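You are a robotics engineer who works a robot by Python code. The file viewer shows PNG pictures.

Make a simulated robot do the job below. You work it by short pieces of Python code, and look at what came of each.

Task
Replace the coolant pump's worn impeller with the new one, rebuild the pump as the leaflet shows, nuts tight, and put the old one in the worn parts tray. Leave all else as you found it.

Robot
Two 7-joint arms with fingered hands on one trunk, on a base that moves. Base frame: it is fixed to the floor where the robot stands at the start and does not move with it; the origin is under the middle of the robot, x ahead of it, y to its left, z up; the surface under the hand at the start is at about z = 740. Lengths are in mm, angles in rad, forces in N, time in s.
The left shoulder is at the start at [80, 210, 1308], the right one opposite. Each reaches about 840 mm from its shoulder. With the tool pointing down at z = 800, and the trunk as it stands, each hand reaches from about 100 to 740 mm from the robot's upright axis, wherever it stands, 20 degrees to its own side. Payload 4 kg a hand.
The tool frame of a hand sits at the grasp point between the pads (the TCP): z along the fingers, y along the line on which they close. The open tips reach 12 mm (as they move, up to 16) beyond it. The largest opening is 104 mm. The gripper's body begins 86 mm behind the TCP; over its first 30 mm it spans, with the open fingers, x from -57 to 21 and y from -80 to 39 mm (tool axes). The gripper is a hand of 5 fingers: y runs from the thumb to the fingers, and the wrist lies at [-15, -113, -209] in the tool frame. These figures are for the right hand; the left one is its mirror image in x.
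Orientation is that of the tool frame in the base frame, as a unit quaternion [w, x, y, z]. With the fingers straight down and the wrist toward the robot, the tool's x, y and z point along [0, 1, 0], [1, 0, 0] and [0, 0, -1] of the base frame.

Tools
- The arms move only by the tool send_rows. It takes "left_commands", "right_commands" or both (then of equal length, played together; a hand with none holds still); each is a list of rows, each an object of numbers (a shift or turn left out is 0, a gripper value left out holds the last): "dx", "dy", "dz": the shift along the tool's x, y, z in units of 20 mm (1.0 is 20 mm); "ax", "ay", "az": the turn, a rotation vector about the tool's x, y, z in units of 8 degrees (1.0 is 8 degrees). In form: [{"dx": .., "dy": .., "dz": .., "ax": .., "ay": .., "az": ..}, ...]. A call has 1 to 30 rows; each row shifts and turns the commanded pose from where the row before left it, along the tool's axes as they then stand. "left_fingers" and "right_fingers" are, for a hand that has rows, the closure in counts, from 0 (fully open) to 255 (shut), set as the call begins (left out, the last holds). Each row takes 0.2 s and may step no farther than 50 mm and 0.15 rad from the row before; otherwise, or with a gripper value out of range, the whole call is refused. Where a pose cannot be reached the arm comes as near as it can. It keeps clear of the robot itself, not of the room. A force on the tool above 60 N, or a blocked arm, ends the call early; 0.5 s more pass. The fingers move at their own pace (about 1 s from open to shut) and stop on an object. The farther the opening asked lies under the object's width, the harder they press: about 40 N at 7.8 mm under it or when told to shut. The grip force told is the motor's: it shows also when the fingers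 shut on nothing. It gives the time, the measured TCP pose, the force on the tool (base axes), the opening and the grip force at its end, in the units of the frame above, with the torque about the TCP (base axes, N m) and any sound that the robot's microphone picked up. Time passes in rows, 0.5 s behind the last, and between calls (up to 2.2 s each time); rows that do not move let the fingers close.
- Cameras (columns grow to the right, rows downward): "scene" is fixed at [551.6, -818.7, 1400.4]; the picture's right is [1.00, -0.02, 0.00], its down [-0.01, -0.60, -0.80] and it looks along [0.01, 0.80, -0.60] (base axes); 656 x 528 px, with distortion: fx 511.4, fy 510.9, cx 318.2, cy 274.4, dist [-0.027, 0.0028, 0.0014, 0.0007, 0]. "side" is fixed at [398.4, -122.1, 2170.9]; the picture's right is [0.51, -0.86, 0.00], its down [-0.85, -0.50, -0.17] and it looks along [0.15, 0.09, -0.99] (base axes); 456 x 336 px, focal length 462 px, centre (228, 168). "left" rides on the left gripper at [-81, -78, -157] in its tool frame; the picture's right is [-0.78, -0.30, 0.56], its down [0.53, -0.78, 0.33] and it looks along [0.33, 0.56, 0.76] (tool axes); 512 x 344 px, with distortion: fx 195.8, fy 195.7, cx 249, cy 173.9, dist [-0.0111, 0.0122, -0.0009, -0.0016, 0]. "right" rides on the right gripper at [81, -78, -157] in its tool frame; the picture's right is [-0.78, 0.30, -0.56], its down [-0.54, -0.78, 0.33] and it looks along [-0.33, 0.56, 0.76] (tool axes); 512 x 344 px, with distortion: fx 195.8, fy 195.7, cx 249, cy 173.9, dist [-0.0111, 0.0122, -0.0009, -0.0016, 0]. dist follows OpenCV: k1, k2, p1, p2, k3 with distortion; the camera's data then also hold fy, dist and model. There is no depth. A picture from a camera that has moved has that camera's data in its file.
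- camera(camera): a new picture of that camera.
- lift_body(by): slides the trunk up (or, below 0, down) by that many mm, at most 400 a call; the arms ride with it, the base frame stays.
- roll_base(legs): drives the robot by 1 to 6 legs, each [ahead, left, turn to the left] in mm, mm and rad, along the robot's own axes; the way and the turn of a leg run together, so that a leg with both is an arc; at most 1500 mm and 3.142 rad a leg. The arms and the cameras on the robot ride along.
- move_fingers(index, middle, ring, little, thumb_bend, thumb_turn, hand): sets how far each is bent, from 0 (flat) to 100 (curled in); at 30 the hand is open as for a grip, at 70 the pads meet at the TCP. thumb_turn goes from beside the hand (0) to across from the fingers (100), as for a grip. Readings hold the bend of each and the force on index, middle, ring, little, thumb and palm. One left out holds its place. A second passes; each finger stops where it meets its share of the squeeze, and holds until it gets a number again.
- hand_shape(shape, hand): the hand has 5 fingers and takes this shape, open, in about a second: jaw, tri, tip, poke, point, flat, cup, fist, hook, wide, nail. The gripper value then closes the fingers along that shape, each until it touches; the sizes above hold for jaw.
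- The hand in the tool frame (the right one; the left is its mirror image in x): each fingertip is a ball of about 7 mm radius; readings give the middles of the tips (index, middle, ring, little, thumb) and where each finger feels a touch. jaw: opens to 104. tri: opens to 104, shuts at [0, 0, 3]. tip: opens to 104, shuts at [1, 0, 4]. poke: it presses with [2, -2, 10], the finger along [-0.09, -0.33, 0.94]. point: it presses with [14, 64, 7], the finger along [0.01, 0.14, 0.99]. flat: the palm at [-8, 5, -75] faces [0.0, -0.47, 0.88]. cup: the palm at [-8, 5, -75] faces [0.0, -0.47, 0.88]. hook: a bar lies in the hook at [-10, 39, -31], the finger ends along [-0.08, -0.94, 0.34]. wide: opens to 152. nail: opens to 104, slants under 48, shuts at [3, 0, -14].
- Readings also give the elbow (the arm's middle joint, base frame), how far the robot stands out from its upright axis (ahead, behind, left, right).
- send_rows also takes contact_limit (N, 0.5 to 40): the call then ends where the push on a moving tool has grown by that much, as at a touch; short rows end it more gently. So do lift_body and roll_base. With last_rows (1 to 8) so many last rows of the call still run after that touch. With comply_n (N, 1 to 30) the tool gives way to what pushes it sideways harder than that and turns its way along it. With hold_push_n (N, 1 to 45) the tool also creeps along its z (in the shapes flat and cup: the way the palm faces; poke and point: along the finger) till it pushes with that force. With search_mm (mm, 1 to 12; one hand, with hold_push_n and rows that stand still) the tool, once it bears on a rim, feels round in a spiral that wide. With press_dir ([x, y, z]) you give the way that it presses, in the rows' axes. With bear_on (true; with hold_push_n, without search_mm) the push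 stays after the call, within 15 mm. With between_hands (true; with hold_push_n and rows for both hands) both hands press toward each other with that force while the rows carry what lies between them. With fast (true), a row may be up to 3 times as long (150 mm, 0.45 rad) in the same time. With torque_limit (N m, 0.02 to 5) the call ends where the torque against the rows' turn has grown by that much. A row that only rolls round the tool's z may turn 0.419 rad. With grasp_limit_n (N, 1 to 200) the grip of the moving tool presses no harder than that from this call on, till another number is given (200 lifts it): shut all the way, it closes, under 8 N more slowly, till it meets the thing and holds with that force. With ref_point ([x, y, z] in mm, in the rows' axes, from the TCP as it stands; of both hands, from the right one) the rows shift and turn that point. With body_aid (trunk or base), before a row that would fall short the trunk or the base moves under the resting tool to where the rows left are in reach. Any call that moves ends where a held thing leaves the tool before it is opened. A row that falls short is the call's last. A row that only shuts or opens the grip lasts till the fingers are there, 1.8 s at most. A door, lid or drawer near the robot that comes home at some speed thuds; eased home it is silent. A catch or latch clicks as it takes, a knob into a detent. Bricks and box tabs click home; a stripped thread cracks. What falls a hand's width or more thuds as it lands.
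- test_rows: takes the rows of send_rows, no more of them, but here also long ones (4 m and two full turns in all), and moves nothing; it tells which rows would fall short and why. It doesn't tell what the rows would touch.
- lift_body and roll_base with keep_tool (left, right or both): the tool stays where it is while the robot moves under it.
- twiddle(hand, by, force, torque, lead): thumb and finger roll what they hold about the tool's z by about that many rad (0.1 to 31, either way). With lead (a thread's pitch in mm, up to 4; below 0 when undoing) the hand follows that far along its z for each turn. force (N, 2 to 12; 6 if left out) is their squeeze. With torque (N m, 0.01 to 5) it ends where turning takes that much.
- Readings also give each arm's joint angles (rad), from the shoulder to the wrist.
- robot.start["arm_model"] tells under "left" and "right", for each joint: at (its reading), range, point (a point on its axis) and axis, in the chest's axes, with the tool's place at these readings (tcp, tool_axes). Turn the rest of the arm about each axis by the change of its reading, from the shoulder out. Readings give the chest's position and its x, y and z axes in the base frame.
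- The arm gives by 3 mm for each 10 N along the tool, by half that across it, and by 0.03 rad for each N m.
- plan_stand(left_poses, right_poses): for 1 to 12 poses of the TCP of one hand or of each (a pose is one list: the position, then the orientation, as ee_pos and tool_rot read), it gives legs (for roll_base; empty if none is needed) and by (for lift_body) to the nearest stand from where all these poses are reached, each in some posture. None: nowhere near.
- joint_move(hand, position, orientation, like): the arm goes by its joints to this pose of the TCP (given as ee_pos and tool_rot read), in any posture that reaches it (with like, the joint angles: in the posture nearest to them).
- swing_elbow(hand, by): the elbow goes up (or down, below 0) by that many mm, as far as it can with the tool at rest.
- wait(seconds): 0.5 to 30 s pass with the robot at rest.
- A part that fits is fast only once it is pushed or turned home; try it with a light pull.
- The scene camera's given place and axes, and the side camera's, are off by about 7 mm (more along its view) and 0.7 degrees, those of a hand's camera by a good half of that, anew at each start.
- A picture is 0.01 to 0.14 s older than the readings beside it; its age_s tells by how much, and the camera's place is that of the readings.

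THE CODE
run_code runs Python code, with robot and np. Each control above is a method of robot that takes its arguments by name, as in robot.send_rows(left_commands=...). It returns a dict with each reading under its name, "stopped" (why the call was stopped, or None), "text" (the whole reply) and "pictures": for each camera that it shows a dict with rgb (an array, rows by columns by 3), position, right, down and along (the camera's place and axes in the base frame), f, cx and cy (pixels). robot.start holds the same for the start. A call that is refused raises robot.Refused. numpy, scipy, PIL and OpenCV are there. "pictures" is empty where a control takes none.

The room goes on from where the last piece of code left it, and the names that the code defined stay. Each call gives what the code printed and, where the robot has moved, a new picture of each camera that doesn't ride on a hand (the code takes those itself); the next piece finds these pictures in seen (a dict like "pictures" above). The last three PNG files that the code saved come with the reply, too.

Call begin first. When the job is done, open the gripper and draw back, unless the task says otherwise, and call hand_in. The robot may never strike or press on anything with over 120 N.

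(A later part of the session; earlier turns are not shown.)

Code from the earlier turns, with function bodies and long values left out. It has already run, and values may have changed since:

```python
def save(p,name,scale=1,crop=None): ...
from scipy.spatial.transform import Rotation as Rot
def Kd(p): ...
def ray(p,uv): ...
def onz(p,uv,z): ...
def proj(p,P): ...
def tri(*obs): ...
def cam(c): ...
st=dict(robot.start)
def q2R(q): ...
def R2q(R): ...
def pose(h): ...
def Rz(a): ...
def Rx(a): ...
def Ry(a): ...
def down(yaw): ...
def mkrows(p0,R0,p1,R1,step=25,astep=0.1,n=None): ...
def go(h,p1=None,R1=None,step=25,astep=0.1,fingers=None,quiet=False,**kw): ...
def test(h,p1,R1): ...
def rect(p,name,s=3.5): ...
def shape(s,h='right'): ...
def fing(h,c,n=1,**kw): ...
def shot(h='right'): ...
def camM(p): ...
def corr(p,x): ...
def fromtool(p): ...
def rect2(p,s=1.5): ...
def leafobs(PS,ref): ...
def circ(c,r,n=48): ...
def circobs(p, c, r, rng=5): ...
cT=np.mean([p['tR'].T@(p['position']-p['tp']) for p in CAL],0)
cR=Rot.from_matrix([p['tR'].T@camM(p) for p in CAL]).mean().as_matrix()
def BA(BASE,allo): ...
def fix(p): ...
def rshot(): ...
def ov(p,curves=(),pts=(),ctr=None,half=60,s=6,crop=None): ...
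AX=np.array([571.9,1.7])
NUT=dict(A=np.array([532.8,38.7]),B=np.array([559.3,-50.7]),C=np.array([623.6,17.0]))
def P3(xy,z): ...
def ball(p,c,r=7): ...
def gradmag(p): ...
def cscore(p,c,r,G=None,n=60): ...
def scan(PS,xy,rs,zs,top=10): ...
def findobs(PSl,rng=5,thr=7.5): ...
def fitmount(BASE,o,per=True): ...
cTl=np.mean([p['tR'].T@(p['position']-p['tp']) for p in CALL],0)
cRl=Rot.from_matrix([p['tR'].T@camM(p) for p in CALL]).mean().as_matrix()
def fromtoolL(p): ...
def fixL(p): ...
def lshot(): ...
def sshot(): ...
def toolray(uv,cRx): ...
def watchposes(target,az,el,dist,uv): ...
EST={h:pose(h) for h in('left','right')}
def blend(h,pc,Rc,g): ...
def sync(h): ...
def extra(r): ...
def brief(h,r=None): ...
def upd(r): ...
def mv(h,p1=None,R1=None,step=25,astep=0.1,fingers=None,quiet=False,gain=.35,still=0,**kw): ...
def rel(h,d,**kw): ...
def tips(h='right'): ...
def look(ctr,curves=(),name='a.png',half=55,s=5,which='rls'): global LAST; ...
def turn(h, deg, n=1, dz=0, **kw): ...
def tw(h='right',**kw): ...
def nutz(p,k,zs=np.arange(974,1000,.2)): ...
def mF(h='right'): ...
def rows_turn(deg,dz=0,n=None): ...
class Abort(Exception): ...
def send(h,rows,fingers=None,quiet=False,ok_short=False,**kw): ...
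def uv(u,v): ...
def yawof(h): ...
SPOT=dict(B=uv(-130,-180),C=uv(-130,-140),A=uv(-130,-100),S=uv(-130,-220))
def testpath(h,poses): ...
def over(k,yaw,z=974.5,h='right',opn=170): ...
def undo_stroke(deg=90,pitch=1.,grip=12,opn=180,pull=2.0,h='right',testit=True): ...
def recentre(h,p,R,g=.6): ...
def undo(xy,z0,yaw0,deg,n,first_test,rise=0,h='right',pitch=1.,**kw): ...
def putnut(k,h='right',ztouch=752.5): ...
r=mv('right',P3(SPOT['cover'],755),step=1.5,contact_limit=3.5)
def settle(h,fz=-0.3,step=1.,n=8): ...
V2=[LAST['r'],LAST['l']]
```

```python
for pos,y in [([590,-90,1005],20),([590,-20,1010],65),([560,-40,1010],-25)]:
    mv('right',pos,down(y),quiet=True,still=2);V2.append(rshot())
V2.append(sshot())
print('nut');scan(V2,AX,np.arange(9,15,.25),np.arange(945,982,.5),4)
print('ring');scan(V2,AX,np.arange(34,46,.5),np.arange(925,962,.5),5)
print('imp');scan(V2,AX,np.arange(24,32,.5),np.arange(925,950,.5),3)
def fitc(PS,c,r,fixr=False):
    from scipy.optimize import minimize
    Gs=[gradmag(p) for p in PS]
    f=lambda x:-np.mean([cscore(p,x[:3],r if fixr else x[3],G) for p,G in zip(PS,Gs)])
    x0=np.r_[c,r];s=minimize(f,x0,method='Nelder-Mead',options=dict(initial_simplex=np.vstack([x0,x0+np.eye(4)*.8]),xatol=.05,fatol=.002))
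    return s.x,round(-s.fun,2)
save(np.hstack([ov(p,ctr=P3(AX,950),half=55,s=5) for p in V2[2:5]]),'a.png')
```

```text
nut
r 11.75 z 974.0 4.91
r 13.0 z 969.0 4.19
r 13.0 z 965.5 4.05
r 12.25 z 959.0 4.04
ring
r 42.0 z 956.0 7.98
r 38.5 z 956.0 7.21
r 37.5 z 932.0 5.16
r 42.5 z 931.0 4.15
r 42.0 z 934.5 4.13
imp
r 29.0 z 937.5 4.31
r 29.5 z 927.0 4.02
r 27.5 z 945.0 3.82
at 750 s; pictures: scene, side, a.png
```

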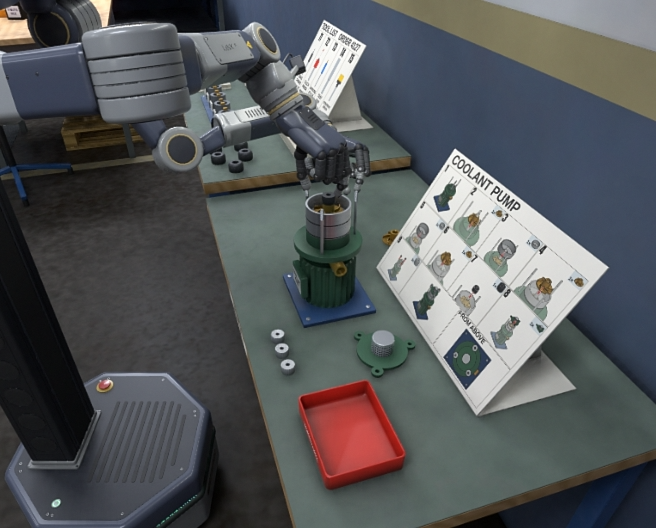

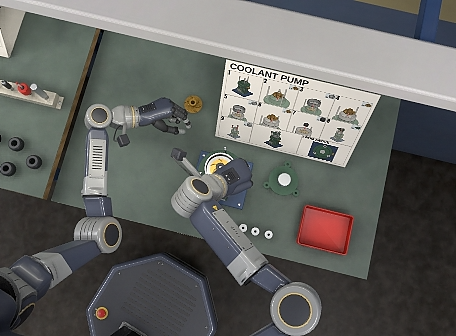

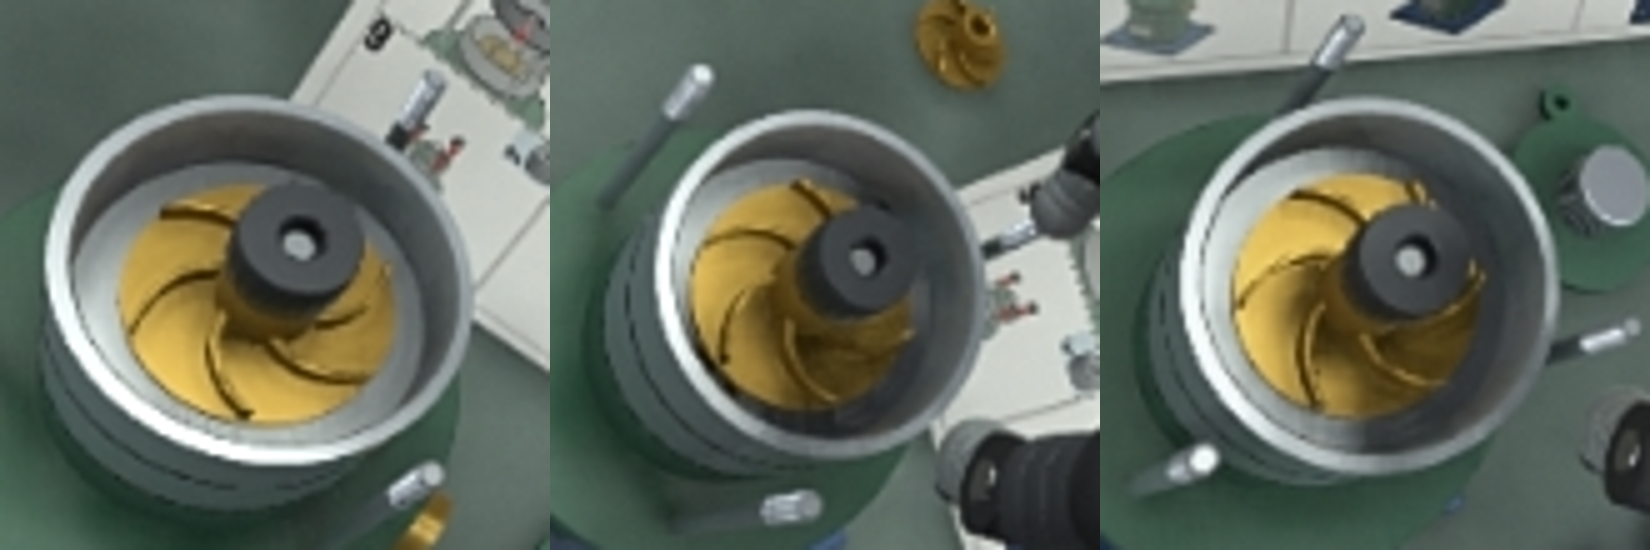

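```python
print(fitc(V2[:5],P3(AX,974),11.8),fitc(V2[:5],P3(AX,956),42),fitc(V2[:5],P3(AX,956),38.5),fitc(V2[:5],P3(AX,937.5),29))
NUT['S']=AX.copy()
over('S',-30,z=970.5)
look(P3(AX,960),[circ(P3(AX,974),12,24)],name='b.png')
print(undo(AX,970.5,-30,120,3,99))
look(P3(AX,960),[circ(P3(AX,974),12,24)])
print(nutz(LAST['l'],'S',np.arange(970,985,.2)),nutz(LAST['r'],'S',np.arange(970,985,.2)),nutz(LAST['s'],'S',np.arange(970,985,.2)))
```

```text
(array([571.96,   1.58, 973.8 ,  11.88]), np.float64(4.97)) (array([572.  ,   1.62, 955.99,  42.03]), np.float64(8.46)) (array([571.83,   1.61, 955.79,  38.61]), np.float64(7.4)) (array([571.73,   1.37, 937.54,  28.97]), np.float64(4.6))
[753.5] r p=[572.2   2.4 970.4] yaw=-29.8 tilt=[0.0, 0.0] F=[0.5, 0.5, -0.9] T=[-0.01, 0.0, -0.02] w=36.0 g=0.1 ff=(0.0, 0.0, 0.1)
z=971.7 g=5.5 w=18.1 y=17.4,-17.2 F0=[ 0.57  0.37 -0.03] F1=[-0.82  0.04 -0.75] Tz=0.0 pull=[]
z=972.3 g=11.5 w=18.0 y=15.6,-15.7 F0=[0.53 0.09 0.09] F1=[-3.96 -1.   -0.15] Tz=0.01 pull=[]
z=972.8 g=11.5 w=16.8 y=14.7,-15.9 F0=[ 0.28 -0.68  0.04] F1=[ 1.22 -0.64  0.09] Tz=-0.01 pull=[]
('on', 3, 1.0)
(np.float64(977.0), np.float64(3.6)) (np.float64(976.6), np.float64(3.0)) (np.float64(974.6), np.float64(4.4))
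at 777 s; pictures: scene, side, b.png, a.png
```

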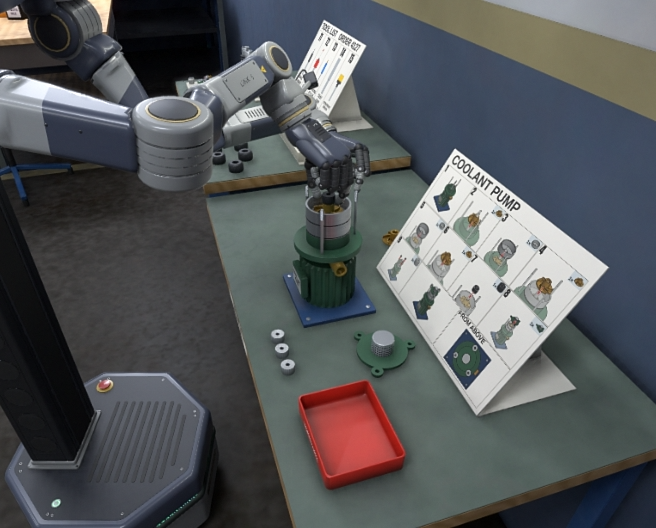

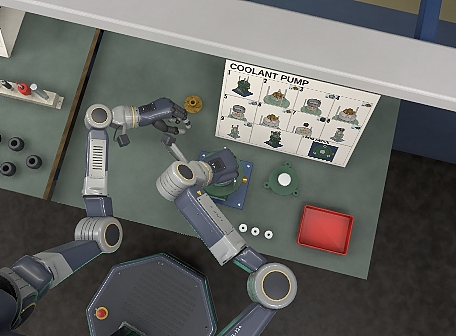

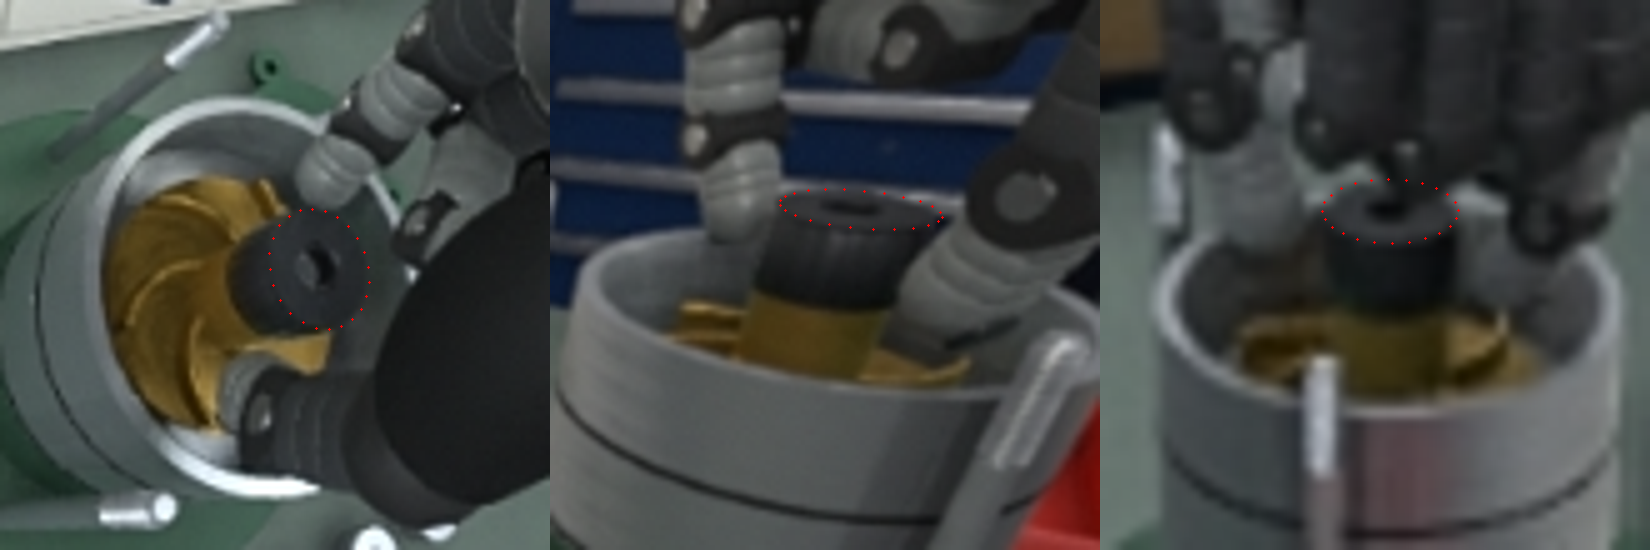

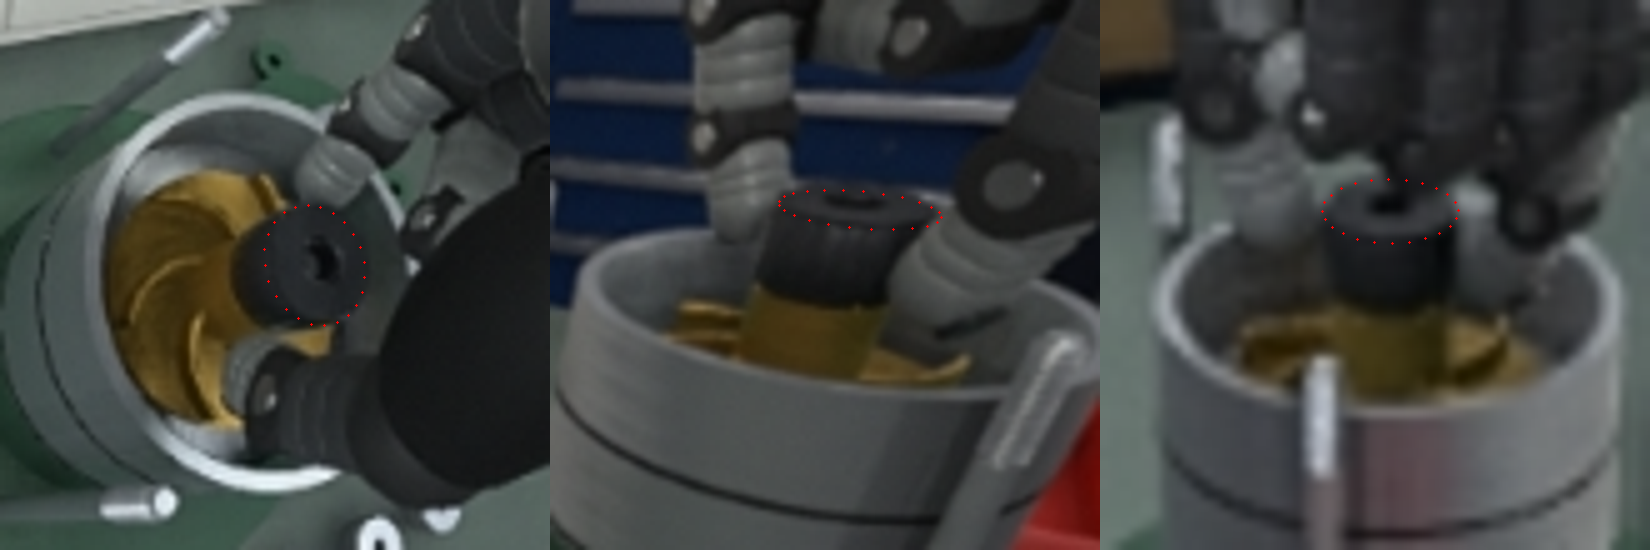

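```python
res=undo(AX,970.5,-30,120,12,3,rise=1.1,pitch=1.1);print(res)
look(P3(AX,965),[circ(P3(AX,974),12,24)])
```

```text
z=972.3 g=12.4 w=18.9 y=16.8,-17.1 F0=[ 0.21 -0.54  0.13] F1=[-1.58 -0.86 -0.27] Tz=-0.02 pull=[]
z=971.6 g=11.9 w=18.9 y=15.7,-16.6 F0=[0.41 0.81 0.13] F1=[-1.11  0.19 -1.42] Tz=0.0 pull=[]
z=974.1 g=12.1 w=18.3 y=14.8,-17.5 F0=[-0.11 -0.62  0.01] F1=[-0.34 -0.05 -1.64] Tz=-0.01 pull=[]
z=974.2 g=12.2 w=18.2 y=14.8,-16.8 F0=[0.93 0.64 0.12] F1=[-3.42  0.66  0.67] Tz=-0.06 pull=[-1.36, -4.35]
z=975.2 g=12.1 w=18.4 y=16.0,-16.5 F0=[-0.53  0.19  0.03] F1=[-0.97  0.52 -0.45] Tz=0.01 pull=[-4.28]
z=972.7 g=12.6 w=19.0 y=16.1,-16.0 F0=[ 0.33 -0.08  0.13] F1=[3.49 0.5  0.36] Tz=0.02 pull=[-2.77]
z=973.0 g=5.3 w=19.2 y=16.1,-17.8 F0=[ 0.86 -0.23  0.06] F1=[1.34 0.31 0.42] Tz=0.0 pull=[-3.37]
z=973.5 g=12.4 w=16.0 y=15.0,-16.4 F0=[ 1.23 -0.57  0.26] F1=[ 2.32 -0.36  0.26] Tz=-0.06 pull=[-1.37, -5.4]
z=975.4 g=12.2 w=17.2 y=16.3,-16.0 F0=[1.11 0.09 0.08] F1=[-4.89 -1.69  0.07] Tz=-0.04 pull=[-1.46, -4.12]
z=974.8 g=11.5 w=15.7 y=14.0,-16.6 F0=[ 0.77 -0.24  0.  ] F1=[ 0.77 -1.06 -0.26] Tz=0.0 pull=[-0.71, -0.83, -0.39]
('free', 10, 4.766666666666666)
at 869 s; pictures: scene, side, a.png
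```

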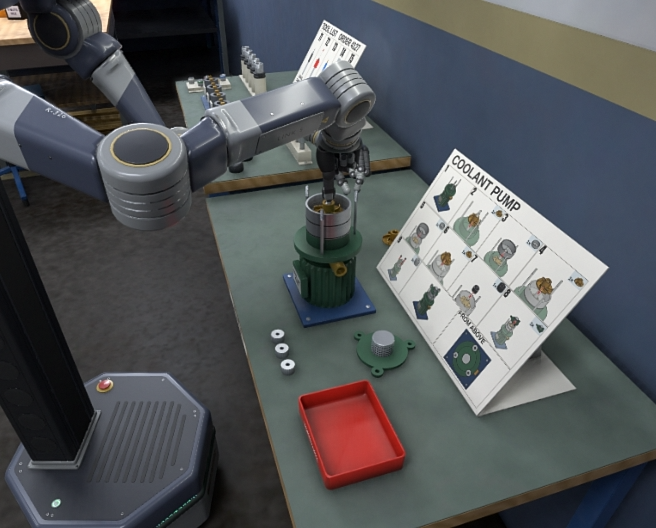

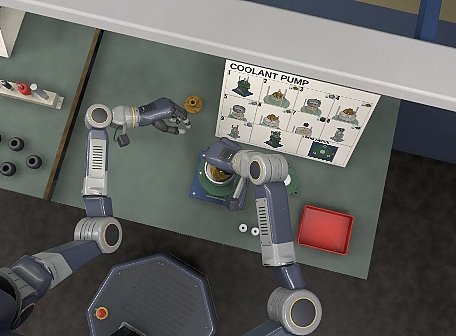

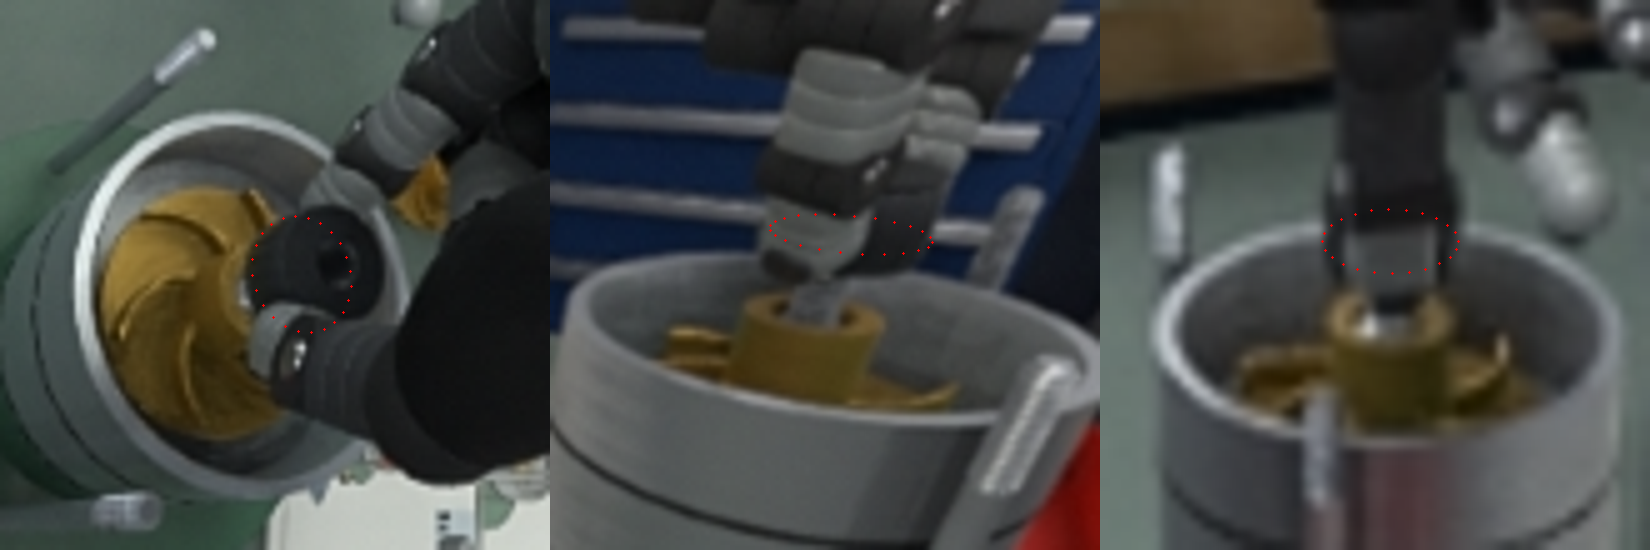

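```python
SPOT['S']=uv(-133,-60)
putnut('S')
mv('right',[635,-62,1005],down(20),still=2)
look(P3(AX,955),half=50,s=8,which='rl');V3=[LAST['r'],LAST['l']]
```

```text
[880.9] r p=[461.  -95.5 752.6] yaw=17.2 tilt=[-0.006, -0.001] F=[-0.8, -0.5, 0.6] T=[0.05, 0.0, 0.02] w=16.2 g=12.2 ff=(11.6, 0.0, 11.5) STOP=stopped in row 13 (right hand): the force on the tool changed by as much as was asked; the
   tips [ 0. 14.  4.] [ -0.3 -16.    3.1] touch [[0.7, 11.3, 4.1], None, None, None, [0.3, -10.5, 3.0]] meanF None
[889.6] r p=[ 636.4  -60.8 1005.6] yaw=19.7 tilt=[0.003, 0.0] F=[0.1, -0.1, -0.3] T=[0.0, 0.02, -0.01] w=34.4 g=0.2 ff=(0.0, 0.0, 0.1)
at 890 s; pictures: scene, side, b.png, a.png
```

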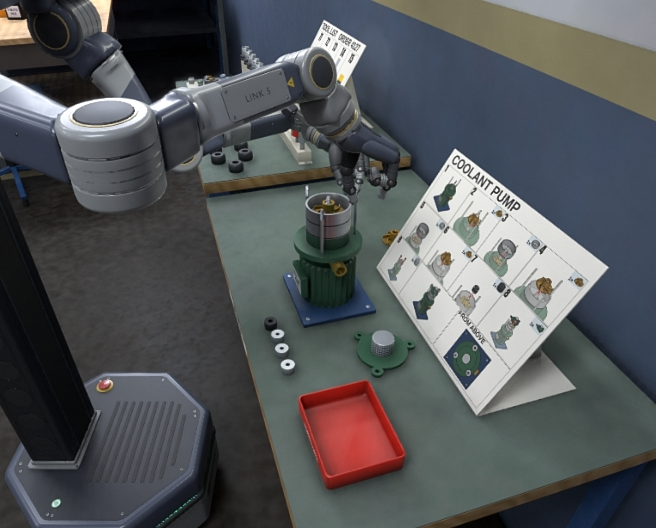

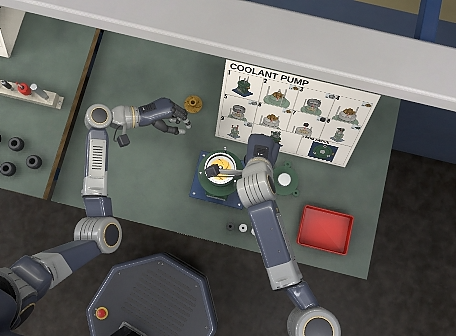

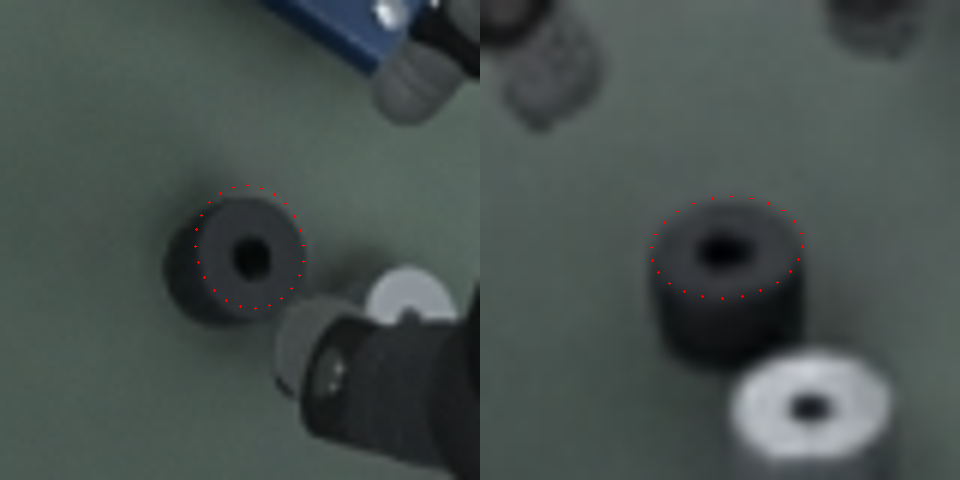

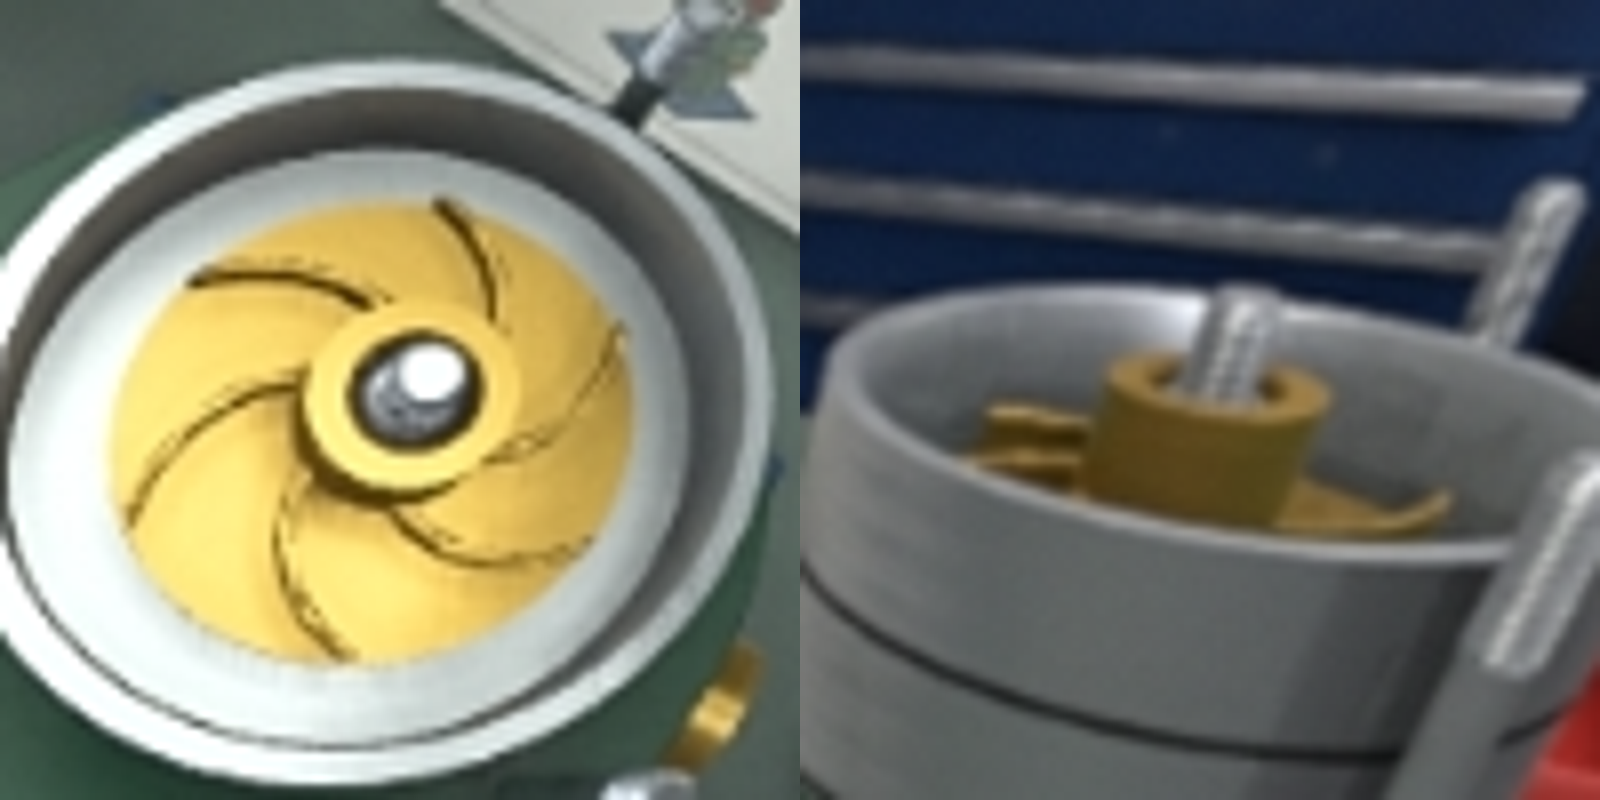

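```python
print('hub',fitc(V3,P3(AX,959),11),'bore',fitc(V3,P3(AX,959),6.3))
def watch(h,target,az,el,dist,uvp,yaw0):
    cr,ct=(cR,cT) if h=='right' else (cRl,cTl)
    d=-np.array([np.cos(np.radians(az))*np.cos(np.radians(el)),np.sin(np.radians(az))*np.cos(np.radians(el)),np.sin(np.radians(el))])
    Cp=target-d*dist;v=toolray(uvp,cr)
    R00=Rot.align_vectors([d],[v])[0].as_matrix();out=[]
    for roll in range(0,360,5):
        R=Rot.from_rotvec(d*np.radians(roll)).as_matrix()@R00
        out.append((Rot.from_matrix(R@down(yaw0).T).magnitude(),Cp-R@ct,R))
    _,tp,R=min(out,key=lambda a:a[0]);return tp,R
RWP,RWR=watch('right',P3(AX,955),-76,20,250,(100,125),50);print(RWP,RWR[:,2],RWP+RWR@[-15,-113,-209])
print(testpath('right',[(RWP+[0,-30,90],RWR),(RWP,RWR)]))
mv('right',[660,-150,1030],down(30),fingers=235)
mv('right',RWP+[0,-10,70],RWR);mv('right',RWP,RWR);print(st['right_elbow'])
sync('left')
mv('left',[620,220,960],down(0))
print(testpath('left',[([734,203,850],down(10)),([734,203,765],down(10))]))
mv('left',[730,260,850],down(5),fingers=170,still=2)
N1=[lshot()]
mv('left',[700,215,830],down(-25),still=2);N1.append(lshot())
save(np.hstack([ov(p,ctr=[734,203,755],half=45,s=8) for p in N1]),'a.png');save(rshot(),'r.png',2)
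```

```text
hub (array([572.82,   2.19, 957.87,  10.86]), np.float64(6.13)) bore (array([572.32,   1.97, 958.35,   6.67]), np.float64(7.32))
[ 696.77 -103.36  907.32] [-0.25  0.59 -0.76] [ 698.16 -315.24 1015.86]
right hand would fall short: row 1, 2 (row 1: joint 4 at its end (1 is at the shoulder); short by 16.0 mm and 0.157 rad; no clear posture reaches the last pose from here; it does with the base 100.0 mm ahead and 0.0 to the left and the trunk moved by -150.0; it does with the tool turned by [-0.297, -0.384, -0.192] rad about the base axes; with body_aid the robot looks for a place from which the rows are in reach)
[891.3] r p=[ 659.2 -149.9 1030.1] yaw=29.7 tilt=[0.001, 0.002] F=[0.4, -1.1, -0.1] T=[0.0, -0.02, -0.03] w=4.9 g=0.1 ff=(0.0, 0.0, 0.0)
[893.5] r p=[ 688.9 -121.4  987.8] yaw=48.9 tilt=[-0.172, 0.492] F=[0.1, 0.1, 1.1] T=[-0.02, -0.04, 0.02] w=4.9 g=0.0 ff=(0.1, 0.1, 0.0)
    right hand out of reach, approached as far as the arm can : row 8 (row 8: joint 4 at its end (1 is at the shoulder); short by 8.0 mm and 0.087 rad)
Traceback (most recent call last):
  File "code44", line 15, in <module>
    mv('right',RWP+[0,-10,70],RWR);mv('right',RWP,RWR);print(st['right_elbow'])
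    ~~^^^^^^^^^^^^^^^^^^^^^^^^^^^^
  File "code18", line 28, in mv
    r=send(h,rows[:30],fingers,quiet=quiet or len(rows)>30,**kw); rows=rows[30:]
  File "code25", line 7, in send
    sync(h);raise Abort('out of reach')
            ^^^^^^^^^^^^^^^^^^^^^^^^^^^
Abort: out of reach
at 894 s; pictures: scene, side
```

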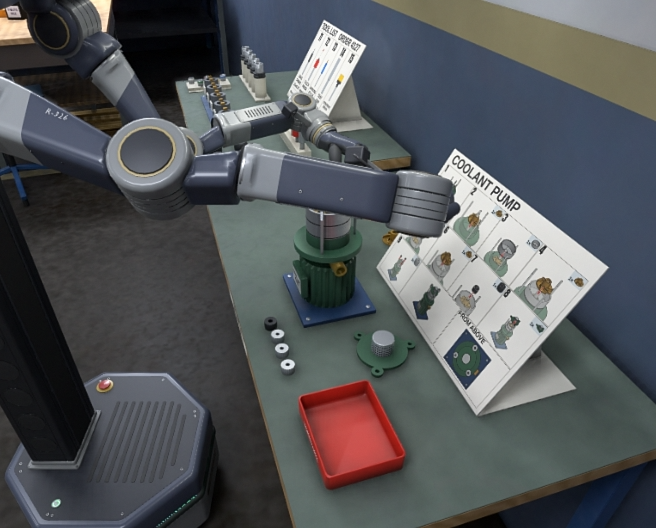

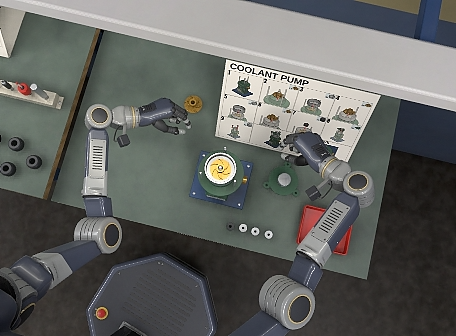

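```python
def need(h,poses):
    t=testpath(h,poses)
    if not t.startswith('every'): raise Abort(t)
RWP,RWR=watch('right',P3(AX,955),-102,20,245,(100,125),30);print(RWP,RWR[:,2],RWP+RWR@[-15,-113,-209])
need('right',[(RWP+[0,-10,70],RWR),(RWP,RWR)])
mv('right',RWP+[0,-10,70],RWR);mv('right',RWP,RWR);print(st['right_elbow'])
sync('left')
mv('left',[620,220,960],down(0))
print(testpath('left',[([734,203,850],down(10)),([734,203,765],down(10))]))
need('left',[([715,260,860],down(5)),([690,215,840],down(-25))])
mv('left',[715,260,860],down(5),fingers=170,still=2)
N1=[lshot()]
mv('left',[690,215,840],down(-25),still=2);N1.append(lshot())
save(np.hstack([ov(p,ctr=[734,203,755],half=45,s=8) for p in N1]),'a.png');save(rshot(),'r.png',2)
```

```text
[ 643.17 -142.23  909.68] [ 0.05  0.64 -0.77] [ 550.06 -333.75 1016.11]
[894.9] r p=[ 640.9 -152.6  980.9] yaw=28.1 tilt=[0.047, 0.639] F=[0.0, -1.0, -0.7] T=[0.04, -0.01, 0.02] w=4.9 g=0.0 ff=(0.1, 0.1, 0.0)
[896.0] r p=[ 641.2 -138.9  909.4] yaw=28.2 tilt=[0.047, 0.64] F=[-0.6, 0.2, -0.2] T=[-0.01, 0.02, 0.02] w=4.9 g=0.1 ff=(0.0, 0.0, 0.0)
[246.5, -367.6, 1028.8]
[898.3] l p=[619.8 218.9 960.2] yaw=-0.2 tilt=[-0.001, 0.001] F=[-1.1, 0.7, 0.2] T=[-0.01, -0.04, 0.0] w=7.7 g=0.1 ff=(0.0, 0.0, 0.0)
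every row is in reach
[900.4] l p=[715.6 260.8 859.3] yaw=4.9 tilt=[-0.004, -0.002] F=[0.7, 0.1, 0.5] T=[0.03, 0.01, -0.01] w=34.0 g=0.1 ff=(0.0, 0.0, 0.0)
[902.1] l p=[690.5 214.6 839.3] yaw=-25.0 tilt=[-0.001, -0.003] F=[-0.1, 0.8, 0.0] T=[0.01, 0.01, 0.0] w=34.0 g=0.0 ff=(0.1, 0.1, 0.0)
at 902 s; pictures: scene, side, a.png, r.png
```

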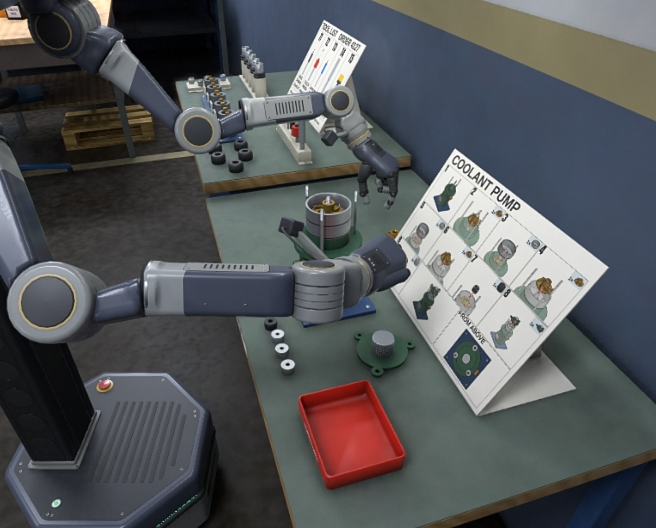

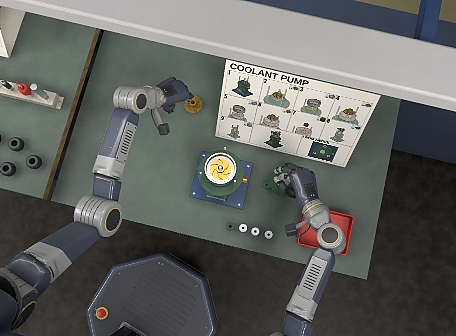

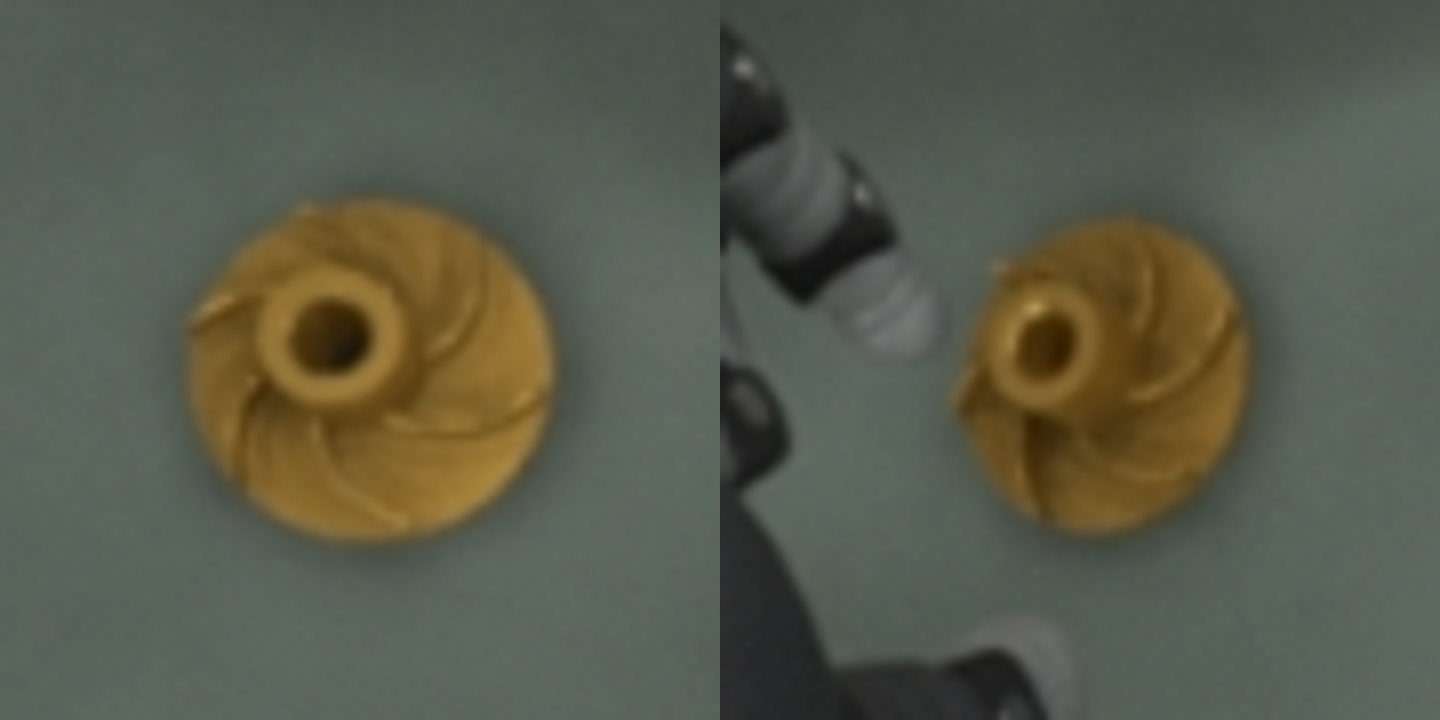

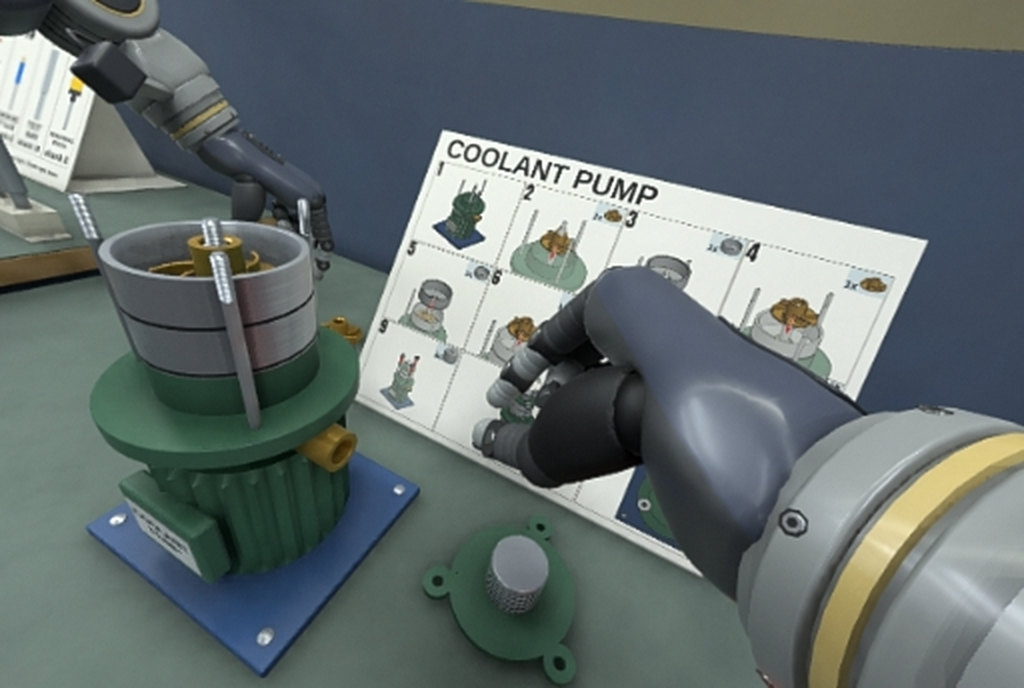

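```python
print(fitc(N1,[734,203,766],11),fitc(N1,[734,203,766],6.4),fitc(N1,[734,203,744],29))
mv('left',[660,220,1020],down(0))
shape('tri','left');send('left',[{}]*3,fingers=178,quiet=True)
need('left',[(P3(AX,1020),down(17)),(P3(AX,905),down(17))])
mv('left',P3(AX,1020),down(17));mv('left',P3(AX,985),still=2);print(st['left_fingertips'],st['left_elbow'])
r=mv('left',P3(AX,962),step=3,contact_limit=2.5)
look(P3(AX,965),[circ(P3(AX,958.3),11,24)],half=70,s=6,which='lr')
```

```text
(array([737.23, 201.72, 768.12,   7.98]), np.float64(4.78)) (array([734.78, 205.65, 764.26,   8.17]), np.float64(5.13)) (array([737.16, 204.37, 745.58,  28.81]), np.float64(4.44))
[904.3] l p=[ 661.2  218.7 1020.8] yaw=0.5 tilt=[0.003, 0.0] F=[0.7, -0.4, 0.2] T=[0.03, 0.0, 0.03] w=34.0 g=0.0 ff=(0.1, 0.0, 0.0)
[910.0] l p=[ 571.5    3.1 1018.6] yaw=16.7 tilt=[-0.001, 0.008] F=[-0.1, 0.4, 0.4] T=[0.05, -0.01, 0.0] w=30.8 g=0.1 ff=(0.0, 0.1, 0.1)
[910.9] l p=[574.1   4.  984.5] yaw=16.7 tilt=[-0.001, 0.008] F=[1.3, 1.2, -0.3] T=[0.02, 0.01, 0.02] w=30.8 g=0.1 ff=(0.0, 0.0, 0.1)
[[-9.0, 22.7, 3.9], [8.7, 23.7, 3.9], [24.8, -7.8, -54.8], [36.6, -7.1, -62.2], [0.1, -23.2, 3.1]] [241.1, 77.8, 1004.9]
[912.8] l p=[572.6   0.9 962.5] yaw=16.7 tilt=[-0.001, 0.008] F=[-0.1, 0.7, -1.2] T=[0.02, -0.02, 0.01] w=30.8 g=0.1 ff=(0.1, 0.0, 0.1)
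at 913 s; pictures: scene, side, a.png
```

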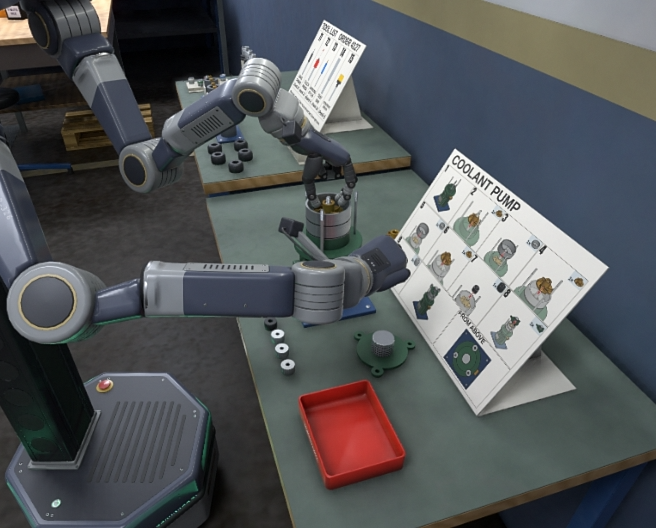

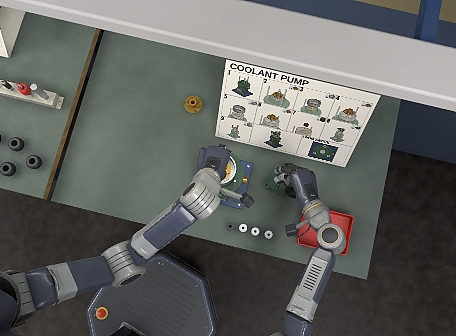

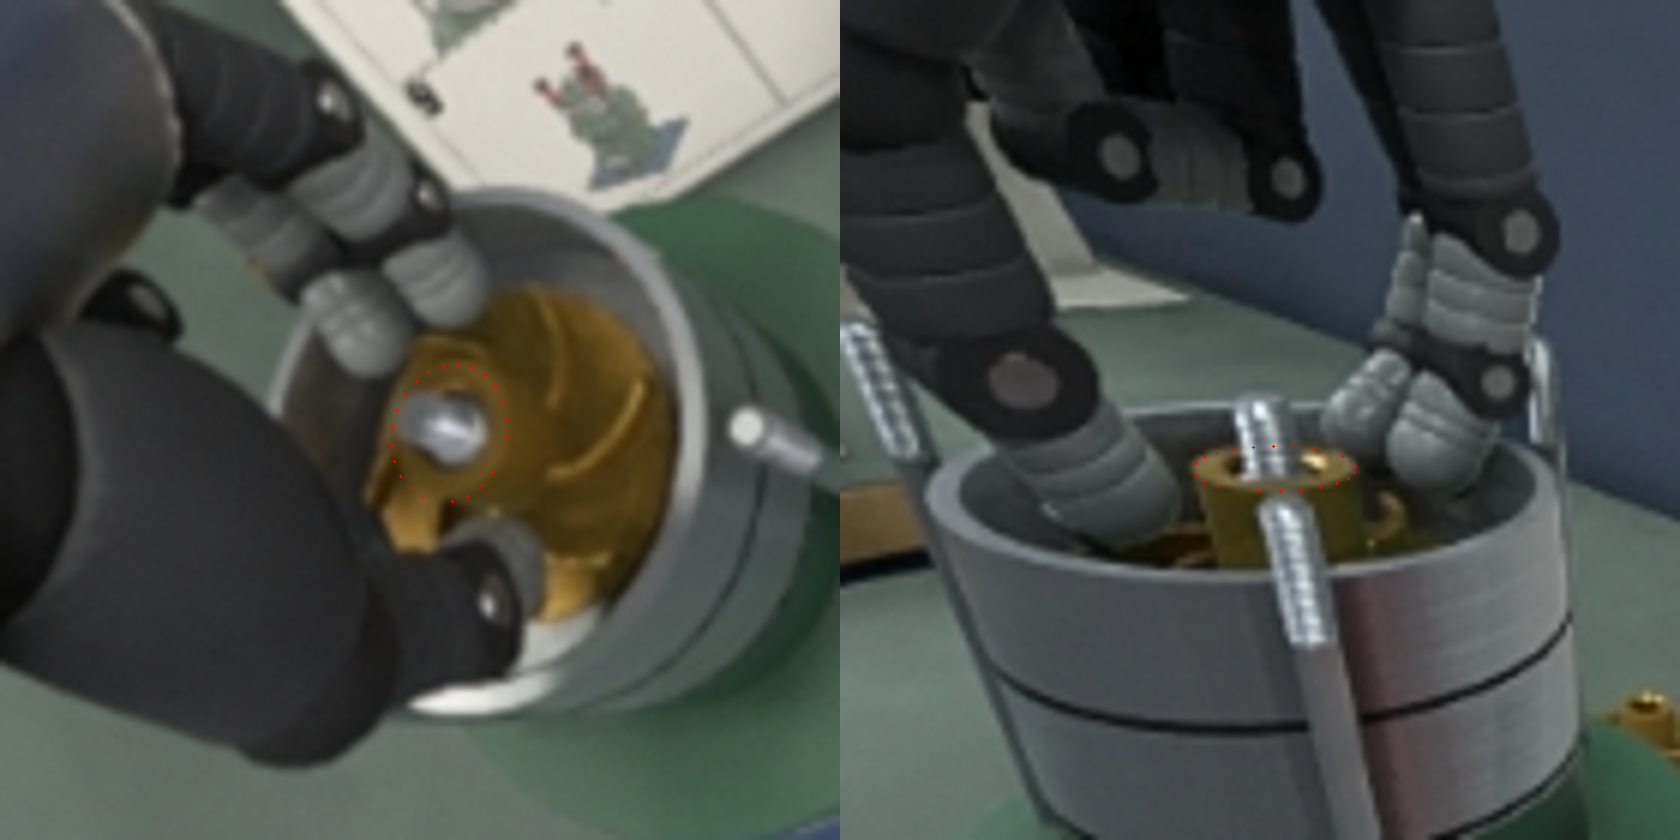

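```python
send('left',[{}]*3,fingers=190)
r=mv('left',P3(AX,953),step=1,contact_limit=1.5);tips('left')
if r['stopped']: rel('left',[0,0,1],gain=0)
send('left',[{}]*7,fingers=255,grasp_limit_n=14);tips('left');print(st['left_fingertips'][1],mF('left'))
G3=pose('left')
look(P3(AX,960),[circ(P3(AX,958.3),11,24)],half=60,s=7,which='lr',name='b.png')
for i in range(2):
    rel('left',[0,0,3],still=3);print(mF('left'))
look(P3(AX,960),[circ(P3(AX,958.3),11,24)],half=60,s=7,which='lr')
```

```text
[914.0] l p=[572.3   0.7 962.2] yaw=16.7 tilt=[-0.001, 0.008] F=[-0.1, -0.7, -0.1] T=[-0.02, -0.02, 0.01] w=24.0 g=0.0 ff=(0.1, 0.0, 0.0)
[916.2] l p=[569.9   1.3 955.4] yaw=16.7 tilt=[0.0, 0.007] F=[-1.2, 0.3, 0.0] T=[0.0, -0.03, 0.01] w=26.4 g=0.1 ff=(0.0, 0.2, 0.0) STOP=stopped in row 9 (left hand): the force on the tool changed by as much as was asked; the c
   tips [-7.2 20.   4.3] [  0.  -20.7   3.1] touch None meanF None
[916.6] l p=[569.9   1.3 955.5] yaw=16.7 tilt=[-0.001, 0.008] F=[-0.1, -0.1, 0.9] T=[0.02, 0.01, -0.01] w=26.6 g=0.0 ff=(0.0, 0.2, 0.1)
[919.0] l p=[570.1   1.3 955.9] yaw=16.7 tilt=[-0.001, 0.008] F=[-0.7, -0.7, -0.3] T=[-0.03, 0.0, -0.01] w=10.7 g=14.0 ff=(8.0, 5.7, 13.1)
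   tips [-8.7 12.   5.2] [  0.3 -15.6   3. ] touch [[-7.0, 8.5, 5.1], [7.2, 8.0, 4.2], None, None, [-0.2, -10.8, 3.1]] meanF None
[8.9, 12.6, 4.5] [ 0.1  -0.07  0.01]
[919.9] l p=[571.8   1.9 959.9] yaw=16.7 tilt=[-0.001, 0.008] F=[-1.0, 1.0, -1.2] T=[-0.05, -0.04, -0.02] w=10.7 g=13.9 ff=(8.0, 5.6, 13.1)
[ 0.18  0.27 -0.91]
[920.8] l p=[570.6   2.  963.4] yaw=16.7 tilt=[0.0, 0.007] F=[0.2, -0.5, -1.1] T=[0.01, 0.0, 0.01] w=10.6 g=13.9 ff=(8.1, 5.7, 13.1)
[ 0.54 -0.32 -0.85]
at 921 s; pictures: scene, side, b.png, a.png
```

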